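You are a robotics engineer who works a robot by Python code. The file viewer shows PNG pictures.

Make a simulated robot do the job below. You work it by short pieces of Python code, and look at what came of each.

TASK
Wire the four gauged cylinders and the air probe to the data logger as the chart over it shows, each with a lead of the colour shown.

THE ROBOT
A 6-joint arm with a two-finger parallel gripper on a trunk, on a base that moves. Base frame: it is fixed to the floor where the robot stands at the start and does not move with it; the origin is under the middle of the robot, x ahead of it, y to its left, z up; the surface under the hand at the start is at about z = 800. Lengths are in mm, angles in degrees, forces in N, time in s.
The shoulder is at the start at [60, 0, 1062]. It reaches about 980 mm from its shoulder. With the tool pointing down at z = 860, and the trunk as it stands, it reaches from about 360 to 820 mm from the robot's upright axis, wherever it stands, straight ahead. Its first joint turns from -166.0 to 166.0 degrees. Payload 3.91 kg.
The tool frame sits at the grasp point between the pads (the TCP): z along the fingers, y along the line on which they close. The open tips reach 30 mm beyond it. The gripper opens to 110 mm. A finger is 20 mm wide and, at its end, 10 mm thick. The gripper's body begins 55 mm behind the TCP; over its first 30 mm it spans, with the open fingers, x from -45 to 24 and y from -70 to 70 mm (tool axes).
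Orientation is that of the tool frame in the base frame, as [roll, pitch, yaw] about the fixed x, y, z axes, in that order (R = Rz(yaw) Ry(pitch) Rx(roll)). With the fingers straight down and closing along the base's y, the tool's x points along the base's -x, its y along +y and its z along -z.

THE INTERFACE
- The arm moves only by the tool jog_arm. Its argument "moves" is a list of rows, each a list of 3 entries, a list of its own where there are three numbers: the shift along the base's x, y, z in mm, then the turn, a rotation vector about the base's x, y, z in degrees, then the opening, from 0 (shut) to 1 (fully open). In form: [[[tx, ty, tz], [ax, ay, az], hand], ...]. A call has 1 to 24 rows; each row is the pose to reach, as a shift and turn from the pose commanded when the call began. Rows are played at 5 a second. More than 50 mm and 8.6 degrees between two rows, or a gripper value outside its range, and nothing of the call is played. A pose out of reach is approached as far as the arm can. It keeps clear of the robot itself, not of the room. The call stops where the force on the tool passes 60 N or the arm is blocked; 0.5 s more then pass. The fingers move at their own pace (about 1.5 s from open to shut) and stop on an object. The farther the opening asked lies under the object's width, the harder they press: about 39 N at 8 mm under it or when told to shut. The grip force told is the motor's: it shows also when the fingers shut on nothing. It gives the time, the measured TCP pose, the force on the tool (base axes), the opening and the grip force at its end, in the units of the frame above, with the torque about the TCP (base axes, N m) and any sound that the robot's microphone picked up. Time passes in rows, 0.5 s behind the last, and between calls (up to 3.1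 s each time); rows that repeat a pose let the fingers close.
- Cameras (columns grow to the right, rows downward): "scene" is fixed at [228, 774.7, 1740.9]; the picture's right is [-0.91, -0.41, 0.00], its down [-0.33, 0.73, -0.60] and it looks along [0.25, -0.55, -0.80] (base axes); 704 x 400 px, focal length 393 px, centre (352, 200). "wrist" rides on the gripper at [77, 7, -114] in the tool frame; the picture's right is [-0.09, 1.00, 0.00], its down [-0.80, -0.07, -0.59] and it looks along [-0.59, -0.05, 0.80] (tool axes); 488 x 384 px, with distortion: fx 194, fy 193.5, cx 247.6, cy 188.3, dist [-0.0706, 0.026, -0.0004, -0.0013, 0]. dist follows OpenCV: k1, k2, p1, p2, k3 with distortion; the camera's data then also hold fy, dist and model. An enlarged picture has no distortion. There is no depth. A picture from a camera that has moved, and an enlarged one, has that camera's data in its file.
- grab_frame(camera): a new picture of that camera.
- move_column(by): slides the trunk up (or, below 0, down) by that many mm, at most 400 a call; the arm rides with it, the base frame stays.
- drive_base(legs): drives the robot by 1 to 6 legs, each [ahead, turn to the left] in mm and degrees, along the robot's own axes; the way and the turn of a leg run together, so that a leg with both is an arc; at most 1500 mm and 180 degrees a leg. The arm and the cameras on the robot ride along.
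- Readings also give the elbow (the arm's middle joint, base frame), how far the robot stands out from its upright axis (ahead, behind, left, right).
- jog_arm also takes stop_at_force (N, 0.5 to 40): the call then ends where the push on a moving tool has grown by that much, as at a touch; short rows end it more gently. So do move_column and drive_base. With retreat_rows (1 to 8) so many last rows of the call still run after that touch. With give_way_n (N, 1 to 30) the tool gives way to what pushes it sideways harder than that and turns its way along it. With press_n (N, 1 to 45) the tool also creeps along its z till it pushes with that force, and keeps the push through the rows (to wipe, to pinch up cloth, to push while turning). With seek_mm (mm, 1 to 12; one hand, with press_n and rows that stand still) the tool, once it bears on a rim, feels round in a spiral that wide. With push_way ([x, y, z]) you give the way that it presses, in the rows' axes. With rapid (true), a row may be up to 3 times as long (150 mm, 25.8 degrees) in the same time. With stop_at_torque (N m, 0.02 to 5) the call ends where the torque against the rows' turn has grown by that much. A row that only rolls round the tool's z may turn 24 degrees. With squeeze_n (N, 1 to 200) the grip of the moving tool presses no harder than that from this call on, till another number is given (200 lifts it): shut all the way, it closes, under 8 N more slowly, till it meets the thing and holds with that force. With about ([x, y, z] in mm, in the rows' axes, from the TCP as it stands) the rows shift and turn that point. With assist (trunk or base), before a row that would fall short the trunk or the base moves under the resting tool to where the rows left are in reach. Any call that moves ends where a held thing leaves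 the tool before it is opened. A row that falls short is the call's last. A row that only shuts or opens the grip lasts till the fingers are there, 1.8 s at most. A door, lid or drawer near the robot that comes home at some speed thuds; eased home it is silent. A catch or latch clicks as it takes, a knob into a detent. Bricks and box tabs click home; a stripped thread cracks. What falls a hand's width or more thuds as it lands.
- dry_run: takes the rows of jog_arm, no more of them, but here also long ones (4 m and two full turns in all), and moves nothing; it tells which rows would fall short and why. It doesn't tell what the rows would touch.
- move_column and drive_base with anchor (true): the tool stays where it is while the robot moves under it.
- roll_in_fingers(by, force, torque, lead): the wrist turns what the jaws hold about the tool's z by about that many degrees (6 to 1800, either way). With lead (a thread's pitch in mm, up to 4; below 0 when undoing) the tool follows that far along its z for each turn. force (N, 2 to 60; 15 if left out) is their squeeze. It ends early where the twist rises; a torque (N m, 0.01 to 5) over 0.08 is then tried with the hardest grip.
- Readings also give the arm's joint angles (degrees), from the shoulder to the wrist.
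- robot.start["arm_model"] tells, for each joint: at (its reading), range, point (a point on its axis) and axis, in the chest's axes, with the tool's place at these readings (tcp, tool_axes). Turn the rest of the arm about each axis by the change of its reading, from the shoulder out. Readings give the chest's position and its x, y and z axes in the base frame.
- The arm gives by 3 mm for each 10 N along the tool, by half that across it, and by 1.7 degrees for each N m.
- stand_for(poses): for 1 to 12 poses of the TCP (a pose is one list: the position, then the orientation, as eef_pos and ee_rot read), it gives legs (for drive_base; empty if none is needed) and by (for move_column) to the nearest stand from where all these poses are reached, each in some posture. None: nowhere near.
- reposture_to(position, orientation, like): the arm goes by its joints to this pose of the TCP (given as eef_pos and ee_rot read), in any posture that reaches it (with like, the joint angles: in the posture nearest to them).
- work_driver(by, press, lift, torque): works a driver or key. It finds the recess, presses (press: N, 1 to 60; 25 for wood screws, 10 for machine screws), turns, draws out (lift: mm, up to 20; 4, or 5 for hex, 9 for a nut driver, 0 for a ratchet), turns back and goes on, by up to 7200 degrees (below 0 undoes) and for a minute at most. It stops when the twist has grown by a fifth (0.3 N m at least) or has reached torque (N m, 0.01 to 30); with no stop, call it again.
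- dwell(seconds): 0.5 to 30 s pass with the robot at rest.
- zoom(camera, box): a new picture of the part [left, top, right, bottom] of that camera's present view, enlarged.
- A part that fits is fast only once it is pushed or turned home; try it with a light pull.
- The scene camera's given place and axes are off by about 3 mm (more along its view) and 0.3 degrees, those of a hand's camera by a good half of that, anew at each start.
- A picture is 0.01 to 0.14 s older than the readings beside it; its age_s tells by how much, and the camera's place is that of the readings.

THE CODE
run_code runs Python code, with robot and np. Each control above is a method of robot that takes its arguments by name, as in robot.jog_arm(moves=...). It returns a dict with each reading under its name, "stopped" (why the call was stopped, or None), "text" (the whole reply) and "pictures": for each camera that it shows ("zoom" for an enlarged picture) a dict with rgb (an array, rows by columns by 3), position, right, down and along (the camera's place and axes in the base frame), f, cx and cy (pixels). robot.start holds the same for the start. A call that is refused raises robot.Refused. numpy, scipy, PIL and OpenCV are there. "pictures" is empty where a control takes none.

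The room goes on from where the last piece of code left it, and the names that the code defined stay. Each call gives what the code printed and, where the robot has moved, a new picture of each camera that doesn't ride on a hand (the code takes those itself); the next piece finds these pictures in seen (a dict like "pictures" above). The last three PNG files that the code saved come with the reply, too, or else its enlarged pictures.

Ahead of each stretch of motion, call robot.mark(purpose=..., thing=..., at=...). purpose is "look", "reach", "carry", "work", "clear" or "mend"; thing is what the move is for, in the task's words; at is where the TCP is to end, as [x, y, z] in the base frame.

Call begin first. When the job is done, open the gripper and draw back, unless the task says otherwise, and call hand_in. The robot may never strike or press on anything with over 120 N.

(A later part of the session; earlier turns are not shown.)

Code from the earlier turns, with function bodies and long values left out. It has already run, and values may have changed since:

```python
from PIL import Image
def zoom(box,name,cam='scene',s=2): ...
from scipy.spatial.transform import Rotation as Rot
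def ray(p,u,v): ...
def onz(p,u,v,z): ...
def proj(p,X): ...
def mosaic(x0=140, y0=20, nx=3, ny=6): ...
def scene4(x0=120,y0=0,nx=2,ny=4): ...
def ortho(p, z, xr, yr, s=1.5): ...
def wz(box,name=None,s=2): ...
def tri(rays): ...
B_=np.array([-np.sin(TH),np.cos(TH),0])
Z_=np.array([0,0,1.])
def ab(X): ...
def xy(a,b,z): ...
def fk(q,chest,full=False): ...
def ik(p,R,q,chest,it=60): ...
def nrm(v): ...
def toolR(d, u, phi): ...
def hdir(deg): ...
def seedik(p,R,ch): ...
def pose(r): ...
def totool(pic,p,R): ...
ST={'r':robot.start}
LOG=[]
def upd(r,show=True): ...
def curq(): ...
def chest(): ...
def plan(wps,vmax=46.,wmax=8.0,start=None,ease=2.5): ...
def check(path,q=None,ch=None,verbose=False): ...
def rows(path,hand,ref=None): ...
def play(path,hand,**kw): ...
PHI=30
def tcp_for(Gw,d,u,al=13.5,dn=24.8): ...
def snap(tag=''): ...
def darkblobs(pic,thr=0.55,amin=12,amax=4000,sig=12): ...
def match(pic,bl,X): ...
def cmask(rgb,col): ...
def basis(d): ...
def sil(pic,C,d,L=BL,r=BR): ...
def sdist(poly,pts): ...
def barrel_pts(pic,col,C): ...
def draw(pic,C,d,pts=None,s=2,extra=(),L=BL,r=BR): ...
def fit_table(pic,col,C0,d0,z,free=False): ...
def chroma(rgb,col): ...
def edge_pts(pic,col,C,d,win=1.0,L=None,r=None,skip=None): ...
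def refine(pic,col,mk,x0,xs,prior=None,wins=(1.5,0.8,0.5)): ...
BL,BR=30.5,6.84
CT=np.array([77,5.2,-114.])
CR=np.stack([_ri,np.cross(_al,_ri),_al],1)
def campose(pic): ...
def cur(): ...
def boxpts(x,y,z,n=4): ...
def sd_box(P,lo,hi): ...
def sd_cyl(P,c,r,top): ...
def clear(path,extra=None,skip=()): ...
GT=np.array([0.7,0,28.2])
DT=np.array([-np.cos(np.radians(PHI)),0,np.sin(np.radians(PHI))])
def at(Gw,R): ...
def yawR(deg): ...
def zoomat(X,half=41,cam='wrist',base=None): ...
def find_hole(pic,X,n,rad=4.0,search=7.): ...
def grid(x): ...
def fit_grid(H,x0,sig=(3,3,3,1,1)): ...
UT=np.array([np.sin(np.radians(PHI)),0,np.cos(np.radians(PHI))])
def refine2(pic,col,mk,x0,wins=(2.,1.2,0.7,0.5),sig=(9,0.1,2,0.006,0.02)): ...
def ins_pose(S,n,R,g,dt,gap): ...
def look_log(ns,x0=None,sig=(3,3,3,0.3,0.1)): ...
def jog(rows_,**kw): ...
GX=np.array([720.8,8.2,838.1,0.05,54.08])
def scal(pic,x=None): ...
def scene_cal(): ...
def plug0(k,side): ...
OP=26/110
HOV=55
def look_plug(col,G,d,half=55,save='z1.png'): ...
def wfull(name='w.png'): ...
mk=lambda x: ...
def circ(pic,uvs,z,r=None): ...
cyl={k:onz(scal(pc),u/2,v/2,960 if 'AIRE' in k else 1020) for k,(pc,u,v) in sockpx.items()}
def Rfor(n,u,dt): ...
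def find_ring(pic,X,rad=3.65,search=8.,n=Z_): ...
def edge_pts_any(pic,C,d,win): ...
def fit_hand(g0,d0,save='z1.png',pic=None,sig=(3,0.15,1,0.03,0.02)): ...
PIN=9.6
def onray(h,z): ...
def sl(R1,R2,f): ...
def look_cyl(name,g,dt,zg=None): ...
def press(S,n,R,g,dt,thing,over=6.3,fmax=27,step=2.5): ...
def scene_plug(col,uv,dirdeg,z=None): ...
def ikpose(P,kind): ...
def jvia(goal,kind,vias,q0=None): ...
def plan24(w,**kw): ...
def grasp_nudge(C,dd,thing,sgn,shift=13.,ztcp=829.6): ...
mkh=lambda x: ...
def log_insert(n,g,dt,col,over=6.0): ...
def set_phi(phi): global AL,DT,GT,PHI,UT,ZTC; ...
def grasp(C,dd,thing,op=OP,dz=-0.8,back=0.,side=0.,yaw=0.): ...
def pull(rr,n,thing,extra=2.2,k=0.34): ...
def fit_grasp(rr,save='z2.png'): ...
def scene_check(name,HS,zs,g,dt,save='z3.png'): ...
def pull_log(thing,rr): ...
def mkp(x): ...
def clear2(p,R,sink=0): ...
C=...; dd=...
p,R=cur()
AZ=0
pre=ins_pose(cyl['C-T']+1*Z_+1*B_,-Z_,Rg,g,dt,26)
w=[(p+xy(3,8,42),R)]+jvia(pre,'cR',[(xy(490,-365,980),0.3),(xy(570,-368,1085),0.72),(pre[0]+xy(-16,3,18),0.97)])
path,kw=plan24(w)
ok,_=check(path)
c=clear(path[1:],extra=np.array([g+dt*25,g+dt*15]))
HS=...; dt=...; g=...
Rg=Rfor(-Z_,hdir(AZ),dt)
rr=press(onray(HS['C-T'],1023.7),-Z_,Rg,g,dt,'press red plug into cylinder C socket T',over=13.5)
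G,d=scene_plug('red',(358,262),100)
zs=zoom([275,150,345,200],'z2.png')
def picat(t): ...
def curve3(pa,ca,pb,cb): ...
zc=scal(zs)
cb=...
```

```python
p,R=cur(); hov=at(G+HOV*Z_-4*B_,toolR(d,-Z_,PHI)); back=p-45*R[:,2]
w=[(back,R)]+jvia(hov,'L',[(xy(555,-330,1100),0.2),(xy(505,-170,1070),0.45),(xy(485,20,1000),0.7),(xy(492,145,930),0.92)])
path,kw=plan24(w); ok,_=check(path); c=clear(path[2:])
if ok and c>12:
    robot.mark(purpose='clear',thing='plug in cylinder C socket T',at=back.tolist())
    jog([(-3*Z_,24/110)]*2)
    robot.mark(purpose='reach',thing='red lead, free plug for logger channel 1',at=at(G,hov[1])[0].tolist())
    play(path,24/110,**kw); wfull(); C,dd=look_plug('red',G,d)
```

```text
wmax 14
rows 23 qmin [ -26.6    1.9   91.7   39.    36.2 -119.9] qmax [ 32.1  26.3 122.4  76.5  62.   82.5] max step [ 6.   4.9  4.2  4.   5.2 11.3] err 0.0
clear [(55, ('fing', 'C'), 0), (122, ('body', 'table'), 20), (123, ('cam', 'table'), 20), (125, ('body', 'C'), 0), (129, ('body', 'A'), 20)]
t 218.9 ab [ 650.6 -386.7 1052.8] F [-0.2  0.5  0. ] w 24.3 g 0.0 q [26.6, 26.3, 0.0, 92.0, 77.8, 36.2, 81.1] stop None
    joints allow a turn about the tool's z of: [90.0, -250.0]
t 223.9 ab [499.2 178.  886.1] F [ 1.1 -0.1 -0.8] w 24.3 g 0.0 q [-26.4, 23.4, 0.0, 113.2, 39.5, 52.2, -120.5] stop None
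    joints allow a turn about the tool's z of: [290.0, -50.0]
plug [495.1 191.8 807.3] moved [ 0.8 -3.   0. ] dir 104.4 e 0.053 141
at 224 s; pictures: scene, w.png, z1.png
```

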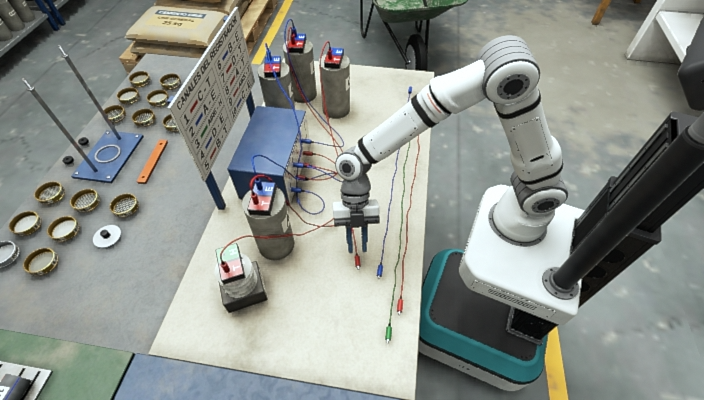

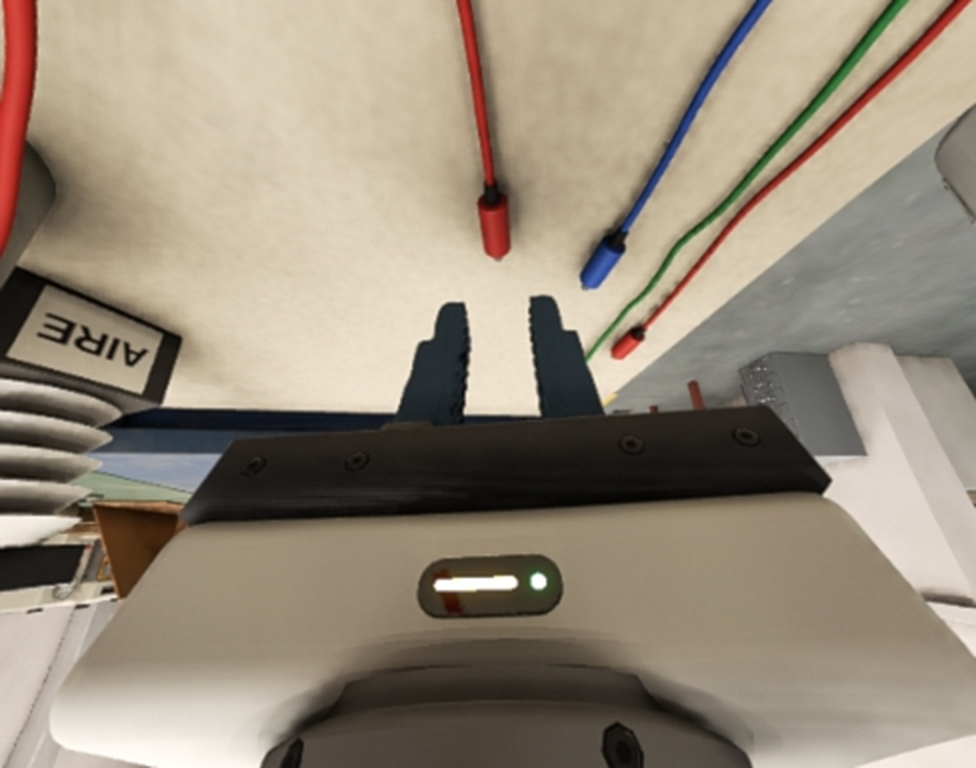

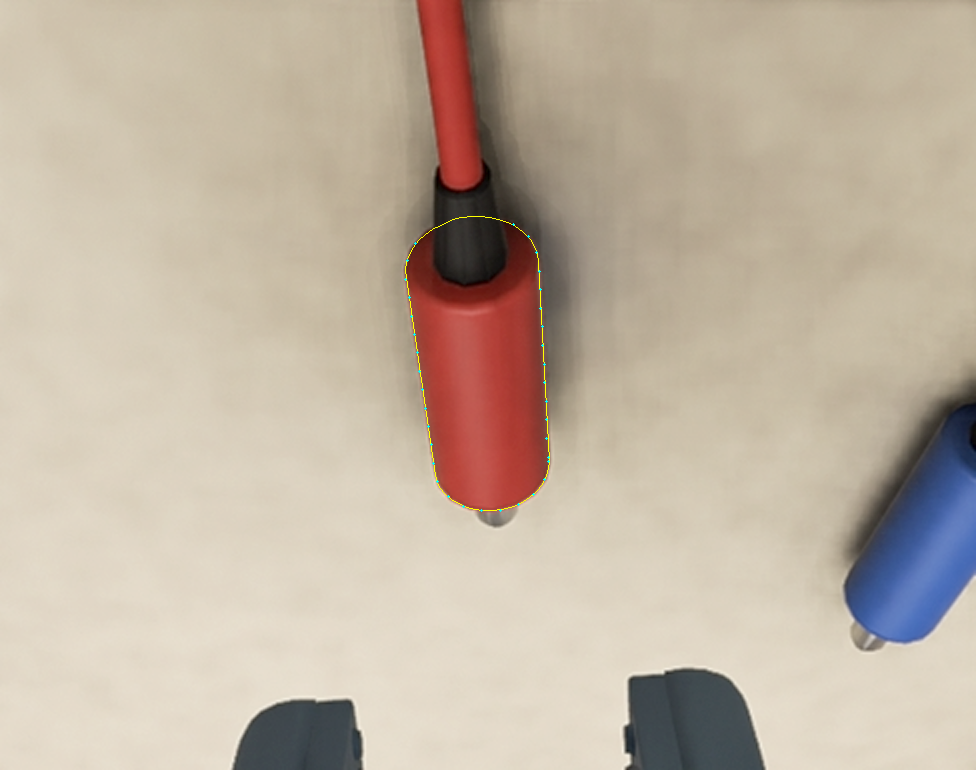

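```python
print(ab(C),dd,ab(cur()[0]))
wfull()
```

```text
[495.1 191.8 807.3] [-0.5  0.9  0. ] [499.3 176.3 886.5]
at 224 s; pictures: w.png
```

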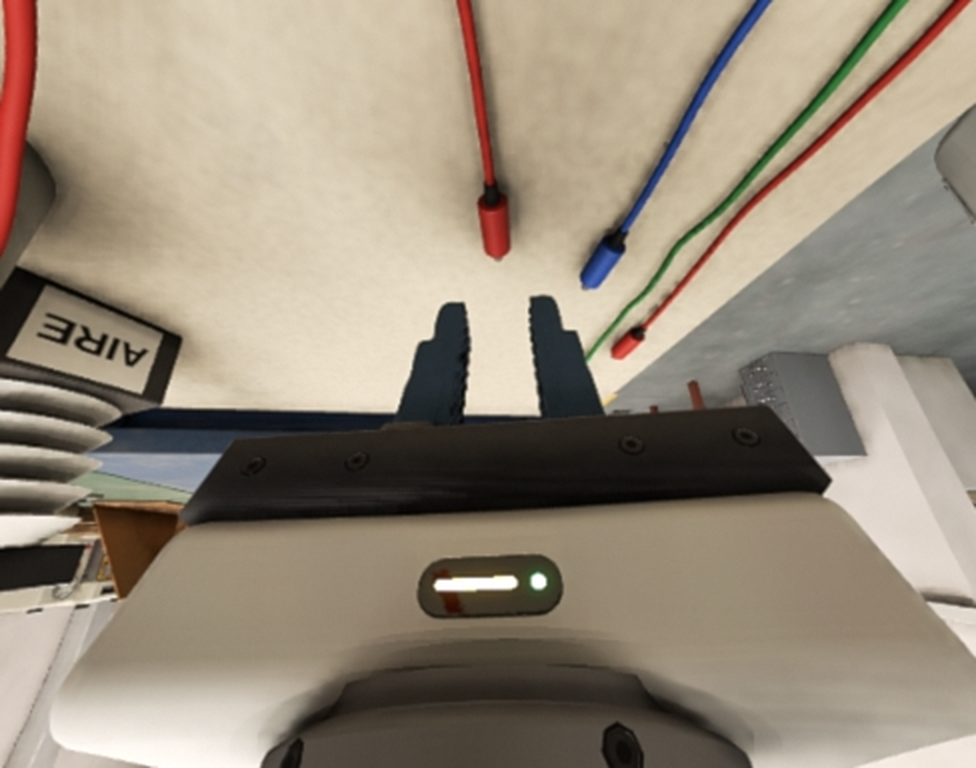

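```python
print(AL,ZTC,GT,UT,DT,BL,BR,OP)
z=zoom([220,100,480,350],'s1.png',s=1.5)
```

```text
13.500254037844385 830.6007621135332 [ 0.6  0.  28. ] [0.5 0.  0.9] [-0.9  0.   0.5] 30.5 6.84 0.23636363636363636
s1.png {'f': 628.8, 'cx': 355.2, 'cy': 160.0} (400, 704, 3)
at 224 s; pictures: s1.png
```

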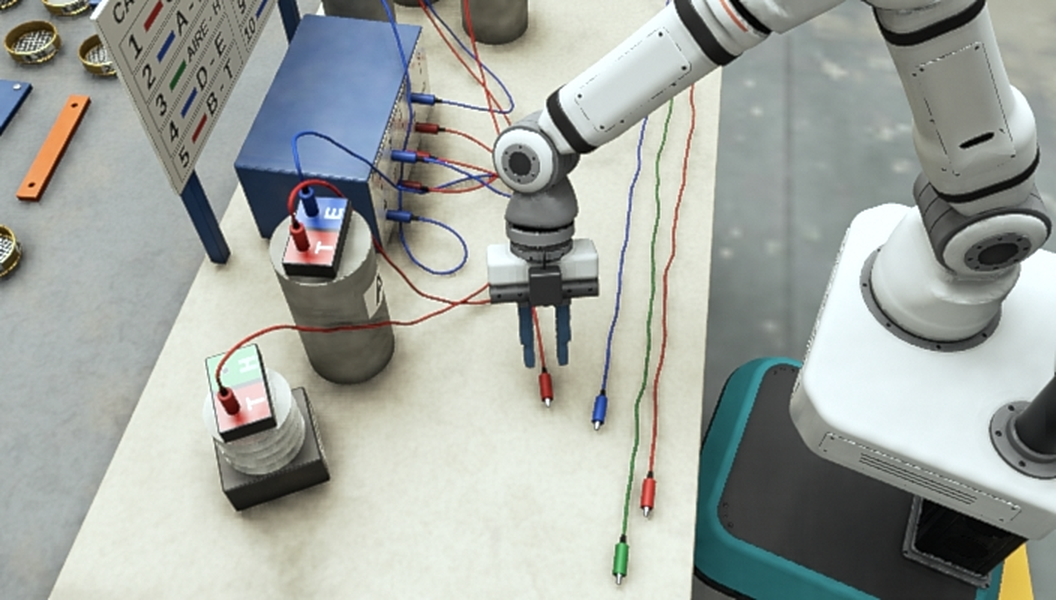

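```python
rr=grasp(C,dd,'red lead plug (C-T to channel 1)',op=24/110,dz=-0.7,back=2.5)
print(rr['text'][:600])
p,R=cur(); F=rr['contact_force'][2]
dn=-1.24 if (1.2<F<7 and p[2]<ZTC+1.5) else float(np.clip(-1.24+0.6*(p[2]-ZTC)+0.2,-1.24,2)); print(F,p[2]-ZTC,dn)
g,dt=fit_hand(GT+dn*UT+3.3*DT,DT,sig=(4,0.3,1,0.004,0.02),save='z2.png')
wfull()
```

```text
clear [(66, ('body', 'table'), 0), (66, ('cam', 'table'), 0), (98, ('box', 'table'), 0), (107, ('wrist', 'table'), 0), (129, ('body', 'A'), 0)]
t 225.9 ab [499.1 177.5 830.7] F [1.5 0.1 3.4] w 12.6 g 39.1 q [-26.6, 29.1, 0.0, 114.8, 42.9, 46.7, -126.1] stop None
    joints allow a turn about the tool's z of: [300.0, -40.0]
grasp off [-1.4  1.5  0.1]
time_s: 225.9
eef_pos: [435.6, 301.4, 830.7]
ee_rot: [180.0, 29.8, -60.1]
contact_force: [1.4, 0.5, 3.4]
wrist_torque: [0.07, -0.01, -0.01]
width: 12.6
grasp_force: 39.1
joint angles: [-26.6, 29.1, 0.0, 114.8, 42.9, 46.7, -126.1]
elbow: [263.1, 101.7, 1285.0]
joints allow a turn about the tool's z of: [300.0, -40.0]
trunk travel left (down, up): [-380.0, 230.0]
robot x, y, heading: [-2.1, -1.4, 0.1]
stands out: [539.0, 260.0, 329.0, 263.0]
chest position: [0.9, 0.1, 954.4]
chest axes: [[1.0, 0.0, 0.0], [0.0, 1.0, 0.0], [0.0, 0.0, 1.0]]
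3.4 -0.6012265967510757 -1.24
in hand: along -1.05 down -0.12 y -0.09 pitch -0.0 yaw -0.4 n 52 58
at 226 s; pictures: scene, z2.png, w.png
```

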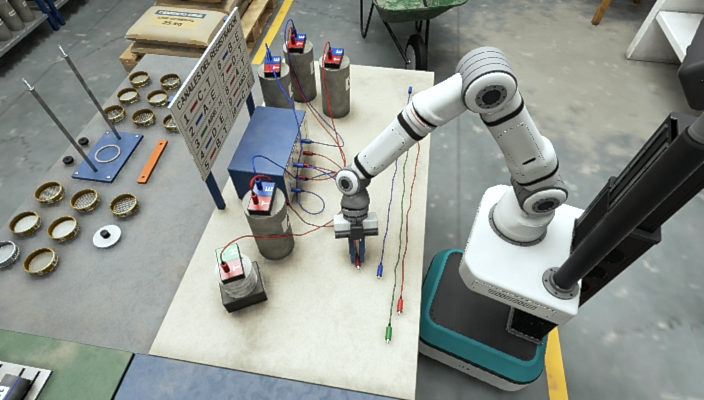

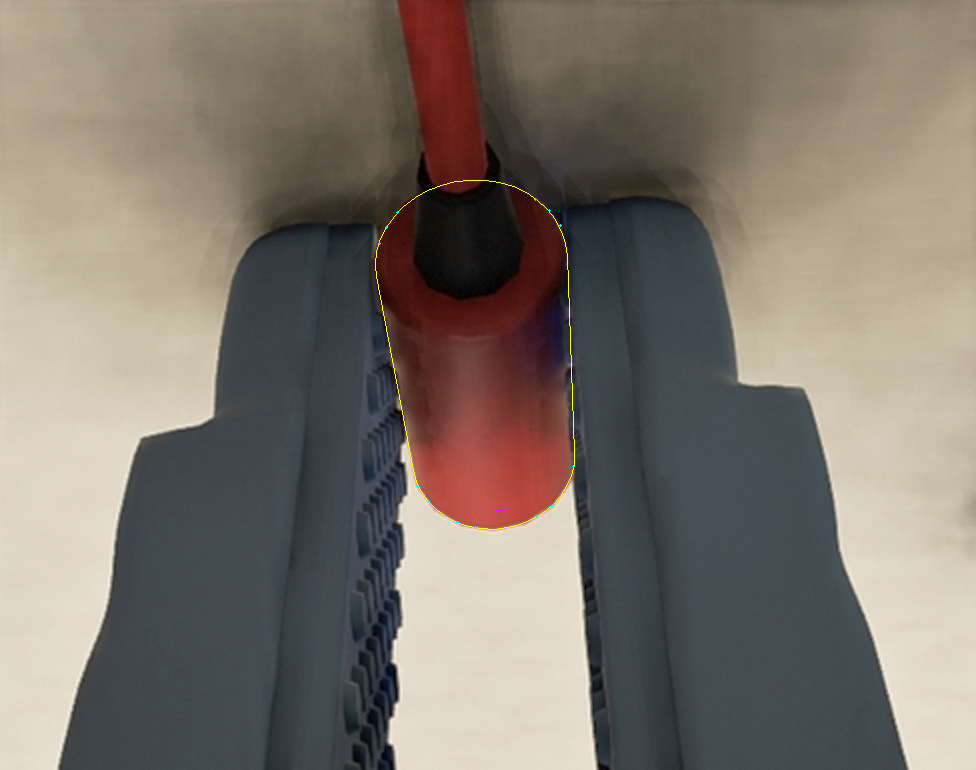

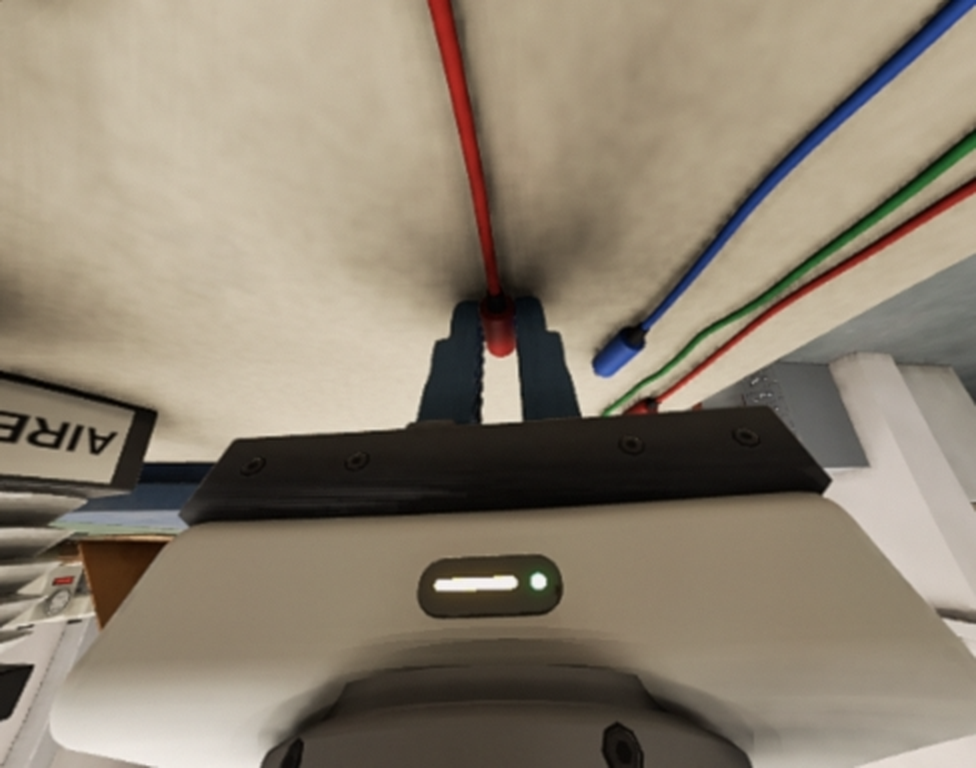

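```python
Gd,nL=grid(GX); RL=Rfor(nL,-Z_,dt); tL=np.cross(Z_,nL)
pre=ins_pose(Gd[1]+11*tL-5*Z_,nL,RL,g,dt,30)
p,R=cur()
w=[(p+xy(6,-10,40),R),(xy(545,112,930),yawR(55)),(xy(612,42,932),yawR(14)),pre]
path,kw=plan24(w); ok,q=check(path); clear(path); print(ab(pre[0]),kw)
if ok:
    robot.mark(purpose='carry',thing='red lead plug to logger channel 1',at=pre[0].tolist())
    rr=play(path,0,**kw)
    g,dt=fit_hand(g,dt,sig=(3,0.1,1,0.015,0.02),save='z2.png'); wfull()
    z=wz([170,90,330,216],'z1.png')
```

```text
wmax 8.0
rows 17 qmin [ -26.6   13.8  107.4   -5.3   18.6 -126.1] qmax [-19.   29.1 119.4  43.2  52.1   8.1] max step [ 1.9  3.2  3.4 11.1  3.7 16.9] err 0.0
clear [(34, ('fing', 'logger'), 16), (70, ('body', 'logger'), 16), (70, ('box', 'logger'), 16), (79, ('body', 'table'), 0), (80, ('cam', 'table'), 0)]
[659.8  19.1 910.4] {}
t 229.9 ab [660.6  21.  909.7] F [ 0.9 -0.8  0.8] w 12.6 g 38.8 q [-19.4, 24.1, 0.0, 107.5, -7.0, 18.3, 9.8] stop None
    joints allow a turn about the tool's z of: [160.0, -180.0]
in hand: along 0.03 down -0.00 y -0.11 pitch 0.1 yaw 0.3 n 52 59
at 231 s; pictures: scene, z2.png, w.png, z1.png
```

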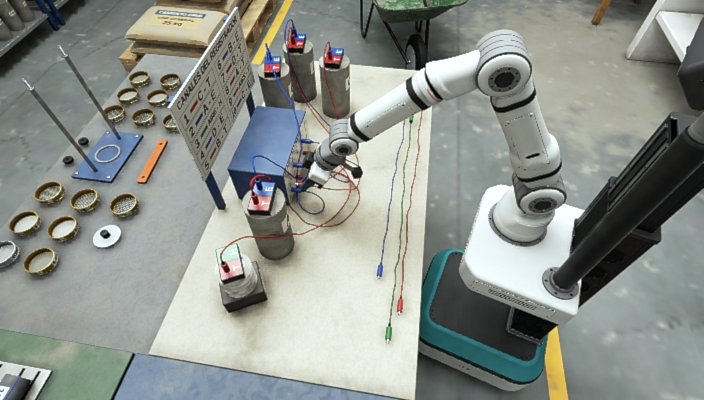

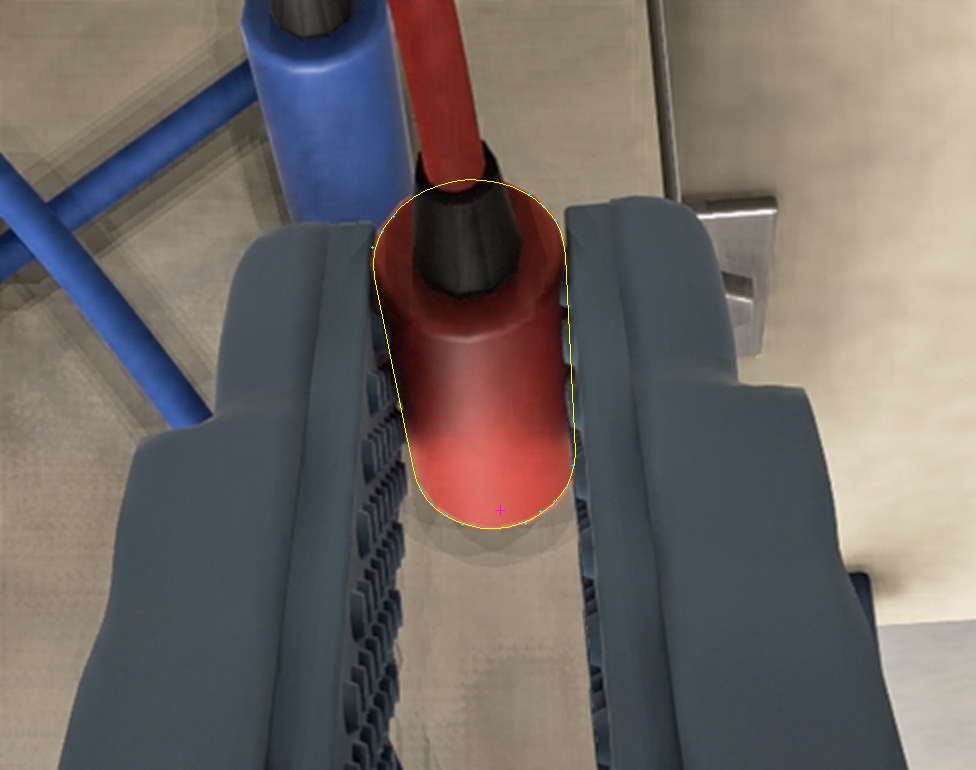

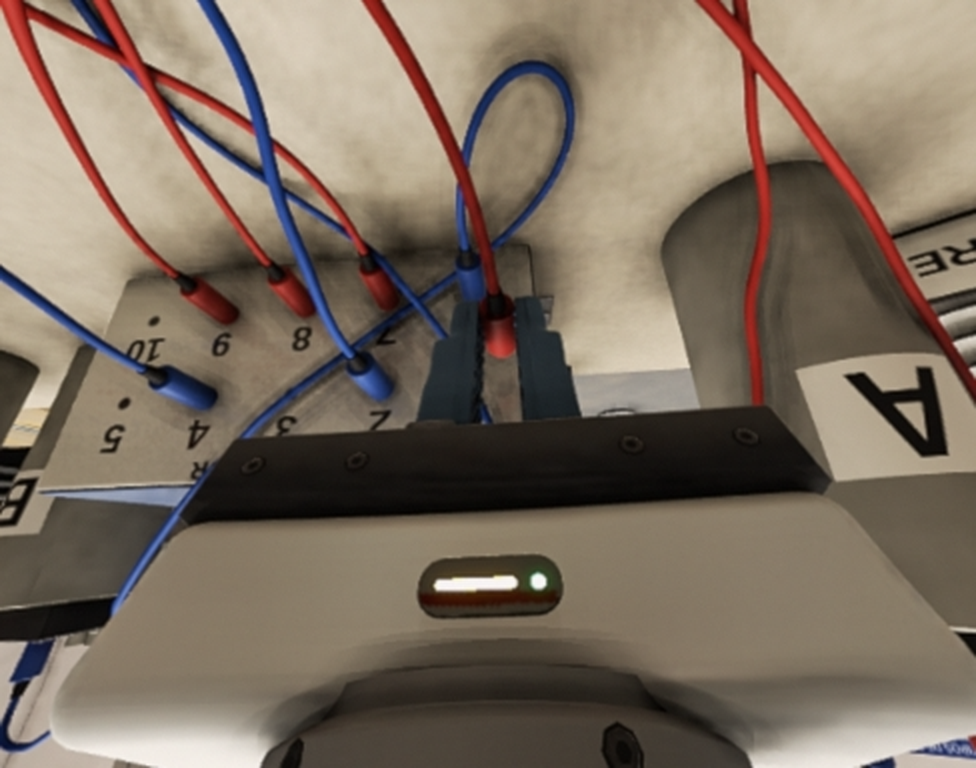

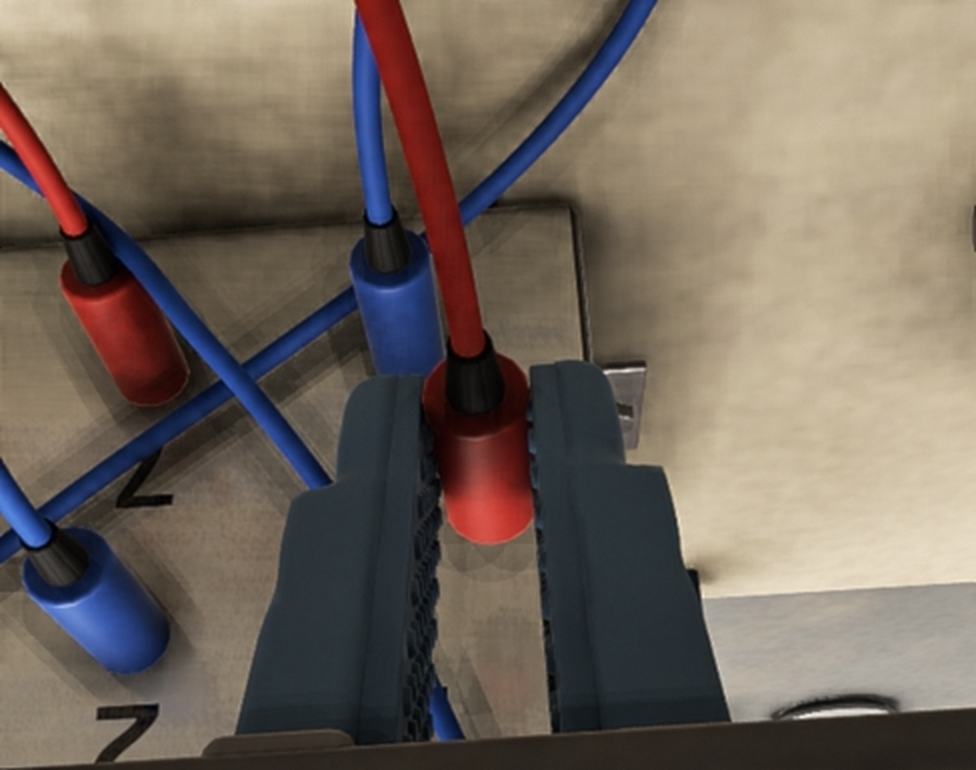

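```python
X=look_log([5,10],sig=(2,3,2,0.1,0.03)); print(GX,X)
uv=proj(scal(seen['scene']),Gd[1])[0]; print(uv)
z=zoom([int(uv[0]-30),int(uv[1]-30),int(uv[0]+60),int(uv[1]+22)],'s1.png',s=2)
```

```text
holes [5, 10]
grid [721.11, 7.95, 837.57, 0.05, 54.08] rms 0.00
[720.8   8.2 838.1   0.1  54.1] [721.1   7.9 837.6   0.1  54.1]
[288.9 177.6]
s1.png {'f': 3023.1, 'cx': 728.9, 'cy': 407.7} (400, 704, 3)
at 231 s; pictures: s1.png
```

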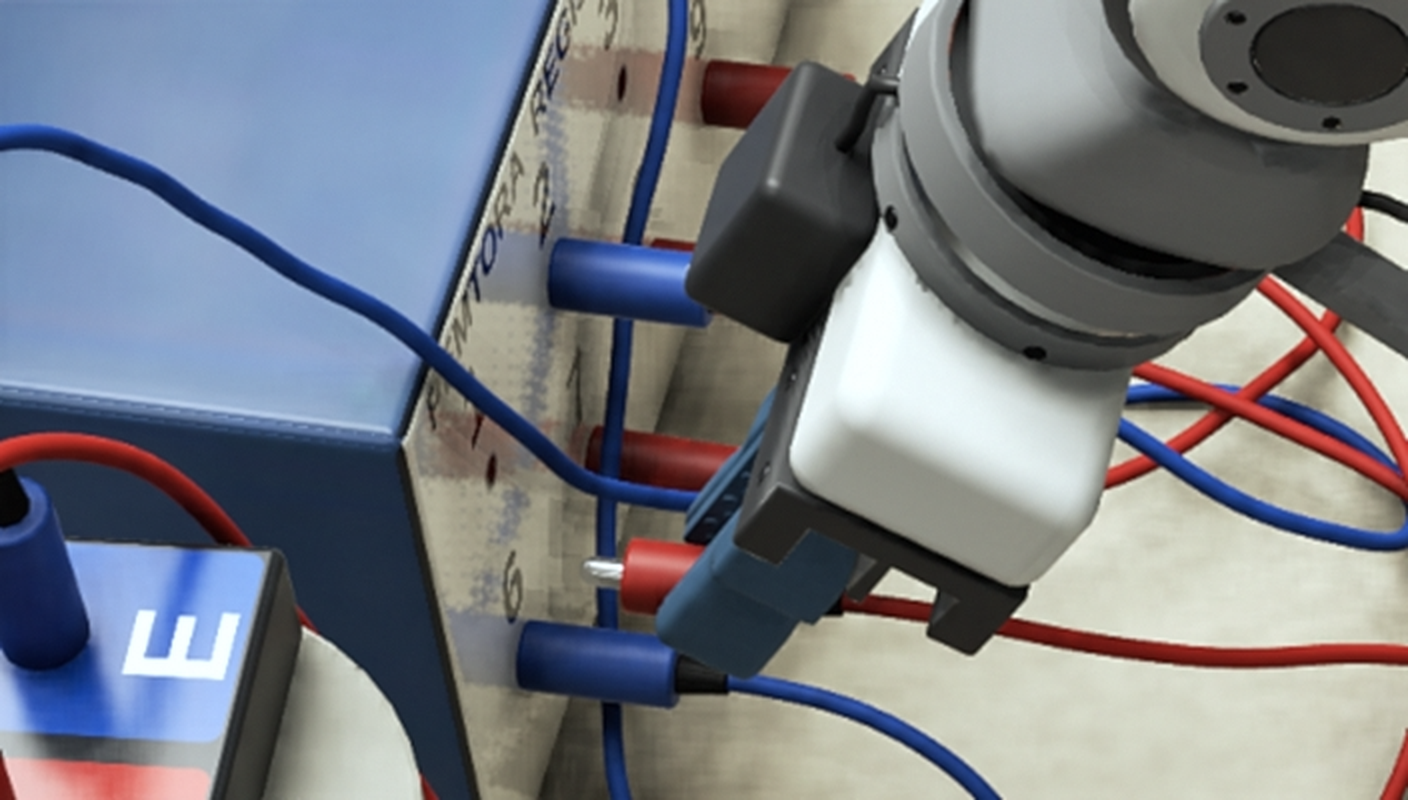

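```python
def plug_ray(n,col,Gd,save=None,half=30):
    C0=Gd[n]-nL*BL/2; pic=zoomat(C0,half); tL=np.cross(Z_,nL)
    mk=lambda x:(C0+x[0]*tL+x[1]*Z_+x[2]*nL,nrm(nL+x[3]*tL+x[4]*Z_))
    x,pts,e=refine(pic,col,mk,[0,0,0,0,0],[1,1,1,.05,.05],prior=lambda y:np.array([0,0,y[2]/0.05,y[3]/0.003,y[4]/0.003]),wins=(1.5,0.8,0.5))
    print(n,'off b %.2f z %.2f a %.2f'%tuple(x[:3]),np.degrees(x[3:]),'e %.3f'%e,len(pts))
    return draw(pic,*mk(x),pts,s=1),x
Gd,nL=grid(X)
ims=[plug_ray(n,c,Gd)[0] for n,c in ((2,'blue'),(7,'red'),(8,'red'),(4,'blue'))]
Image.fromarray(np.vstack([np.hstack(ims[:2]),np.hstack(ims[2:])])).save('z1.png')
```

```text
2 off b 0.91 z 0.91 a -1.66 [-0.4 -0. ] e 0.038 137
7 off b 0.10 z -0.72 a -0.02 [0.2 2.6] e 0.060 112
8 off b 2.46 z 2.09 a -2.94 [-1.3  0.2] e 0.026 122
4 off b 2.25 z 0.93 a -1.62 [-1.7  0. ] e 0.024 141
at 231 s; pictures: z1.png
```

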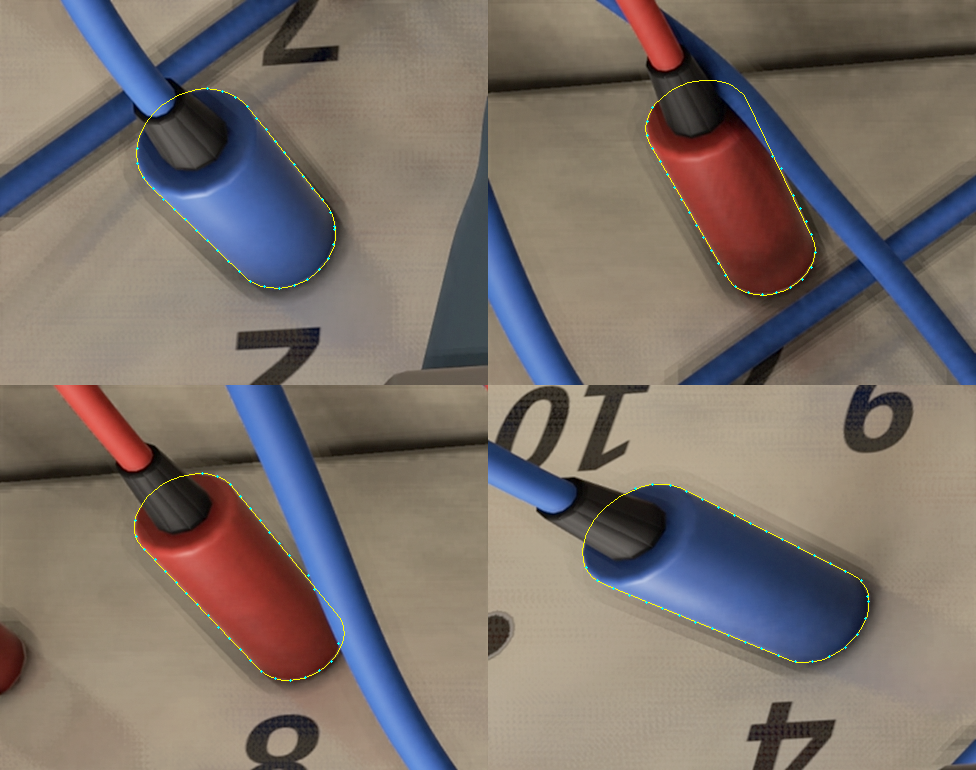

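```python
Gd,nL=grid(X); tL=np.cross(Z_,nL); RL=Rfor(nL,-Z_,dt); S=Gd[1]
P=lambda db,dz,gap: ins_pose(S+db*tL+dz*Z_,nL,RL,g,dt,gap)
path=[P(12,-5.3,26),P(11,-5,20.5),P(10.5,-5,15),P(9,-4.5,11.5),P(6.2,-3.2,10.4),P(3,-1.5,10.2),P(0.6,-0.3,10.2),P(0,0,10.2)]
robot.mark(purpose='carry',thing='red lead plug to logger channel 1, easing the blue cable aside',at=path[-1][0].tolist())
rr=play(path,0,stop_at_force=7)
print('off',ab(cur()[0]-path[-1][0]))
X2=look_log([5,10],sig=(2,3,2,0.1,0.03))
uv=proj(scal(seen['scene']),Gd[1])[0]
z=zoom([int(uv[0]-25),int(uv[1]-17),int(uv[0]+35),int(uv[1]+17)],'s1.png',s=2)
z=wz([170,90,330,216],'z1.png')
```

```text
t 232.6 ab [679.5   5.6 915.3] F [-0.2  0.3  0.4] w 12.6 g 39.3 q [-17.4, 26.0, 0.0, 103.1, -2.8, 21.1, 4.7] stop None
    joints allow a turn about the tool's z of: [170.0, -170.0]
off [ 0.6 -0.8  0.1]
holes [5, 10]
grid [721.14, 8.33, 838.53, 0.05, 54.08] rms 0.02
s1.png {'f': 4611.2, 'cx': 1044.3, 'cy': 469.9} (400, 704, 3)
at 233 s; pictures: scene, s1.png, z1.png
```

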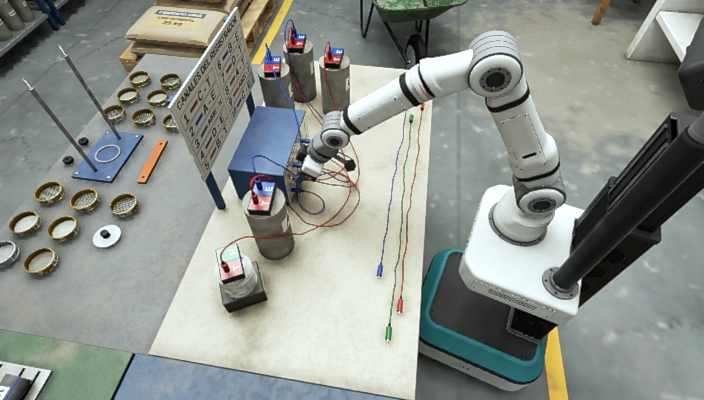

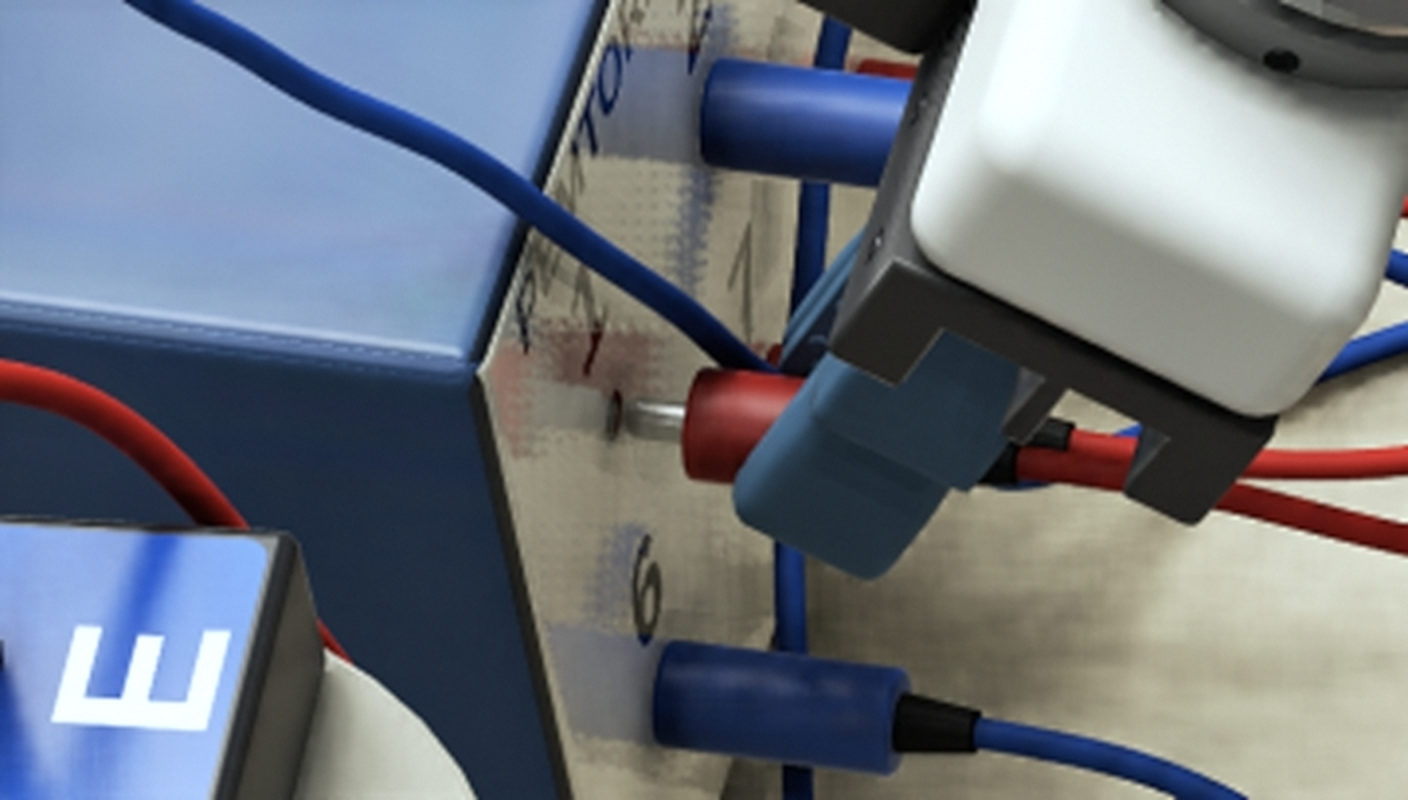

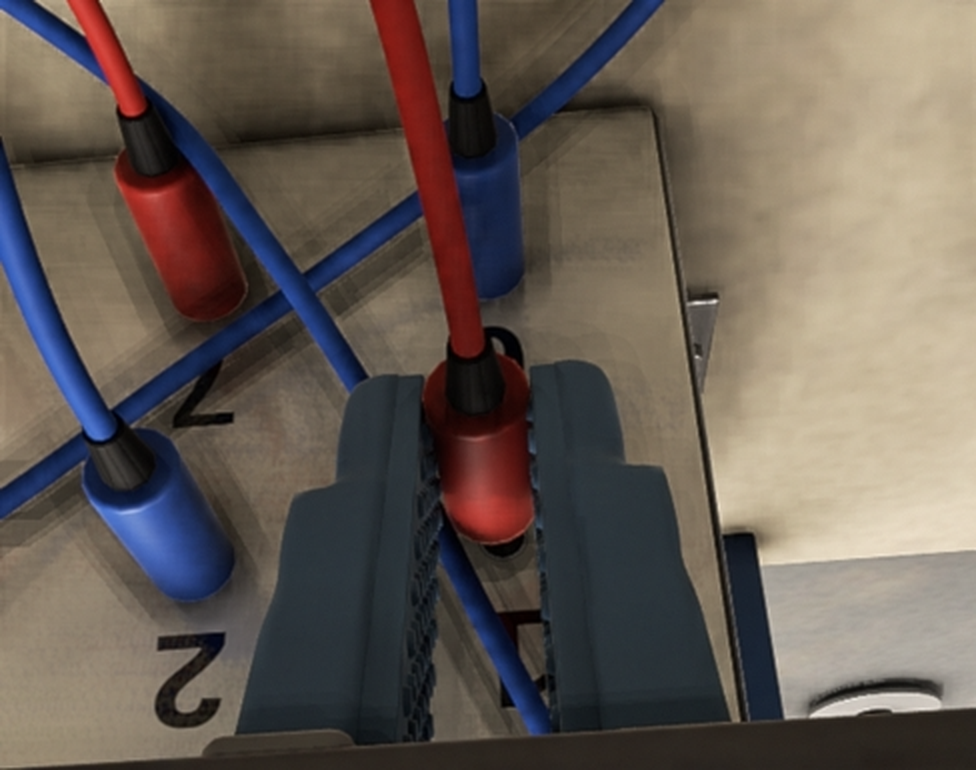

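```python
Gd,nL=grid(X2); tL=np.cross(Z_,nL); S=Gd[1]
g,dt=fit_hand(g,dt,sig=(3,0.1,1,0.01,0.02),save=None)
p,R=cur(); Cw=p+R@g; dw=R@dt; tip=Cw+dw*(BL/2+PIN); print('tip-S',ab(tip-S))
pic=zoomat(S,20)
circ=[S+3.25*(np.cos(a)*tL+np.sin(a)*Z_) for a in np.linspace(0,2*np.pi,12,endpoint=False)]
Image.fromarray(draw(pic,Cw,dw,extra=circ+[tip])).save('z1.png')
ims=[plug_ray(n,c,Gd)[0] for n,c in ((2,'blue'),(7,'red'),(8,'red'),(6,'blue'))]
```

```text
in hand: along -0.35 down -0.02 y 0.27 pitch -0.5 yaw 0.6 n 41 55
tip-S [-0.5 -0.7 -0.8]
2 off b 0.66 z 0.84 a -1.07 [-0.3 -0. ] e 0.030 132
7 off b 0.22 z -0.78 a -0.03 [0.2 2.9] e 0.048 117
8 off b 1.65 z 1.56 a -1.84 [-1.1  0.1] e 0.022 138
6 off b 0.22 z 0.30 a 0.00 [ 0.1 -0.1] e 0.031 71
at 233 s; pictures: z1.png
```

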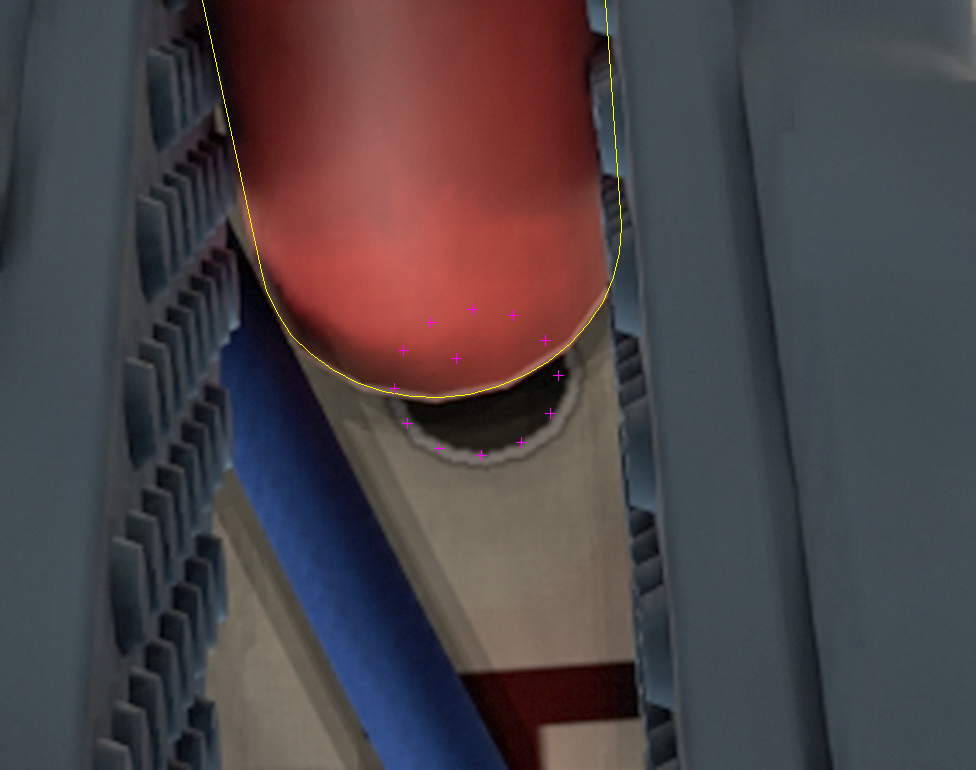

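```python
def press_near(S,n,R,g,dt,thing,over=7.5,fmax=27,step=2.0):
    p,Rc=cur(); home=ins_pose(S,n,R,g,dt,0)[0]; gap=(home-p)@n; lat=home-p-gap*n
    print('gap %.1f lat'%gap,ab(lat),'turn',np.degrees(Rot.from_matrix(R@Rc.T).as_rotvec()))
    m=int(np.ceil((gap-0.6+over)/step))
    path=[(home-x*n,R) for x in np.linspace(gap-0.6,-over,m+1)]
    robot.mark(purpose='work',thing=thing,at=home.tolist())
    rr=play(path,0,stop_at_force=fmax); off=cur()[0]-home; F=-np.array(rr['contact_force'])@n
    rr['snap']='snap' in rr['text']; rr['k']=(over-off@n)/max(F,1); print('at',ab(off),'snap',rr['snap'],'k %.2f'%rr['k'])
    return rr
RL=Rfor(nL,-Z_,dt)
rr=press_near(S+0.1*tL,nL,RL,g,dt,'red lead plug into logger channel 1')
if rr['snap']: r2=pull_log('red plug in channel 1',rr)
z=zoom([int(uv[0]-25),int(uv[1]-17),int(uv[0]+35),int(uv[1]+17)],'s1.png',s=2)
z=wz([170,90,330,216],'z1.png')
```

```text
gap 10.2 lat [-0.   1.2  0.9] turn [-0.2  0.1 -0.4]
t 234.8 ab [690.2   7.3 915.9] F [-14.7   1.9   1.3] w 12.6 g 39.0 q [-17.5, 27.6, 0.0, 100.1, -2.9, 23.4, 5.1] stop None
    joints allow a turn about the tool's z of: [160.0, -180.0] | heard: snap
at [1.1 0.4 0. ] snap True k 0.43
t 235.4 ab [689.9   7.3 915.5] F [2.  3.3 1. ] w 12.6 g 39.5 q [-17.5, 27.1, 0.0, 101.0, -3.1, 22.1, 5.3] stop None
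    joints allow a turn about the tool's z of: [160.0, -180.0]
pull force 2.0
s1.png {'f': 4611.2, 'cx': 1044.3, 'cy': 469.9} (400, 704, 3)
at 235 s; pictures: scene, s1.png, z1.png
```

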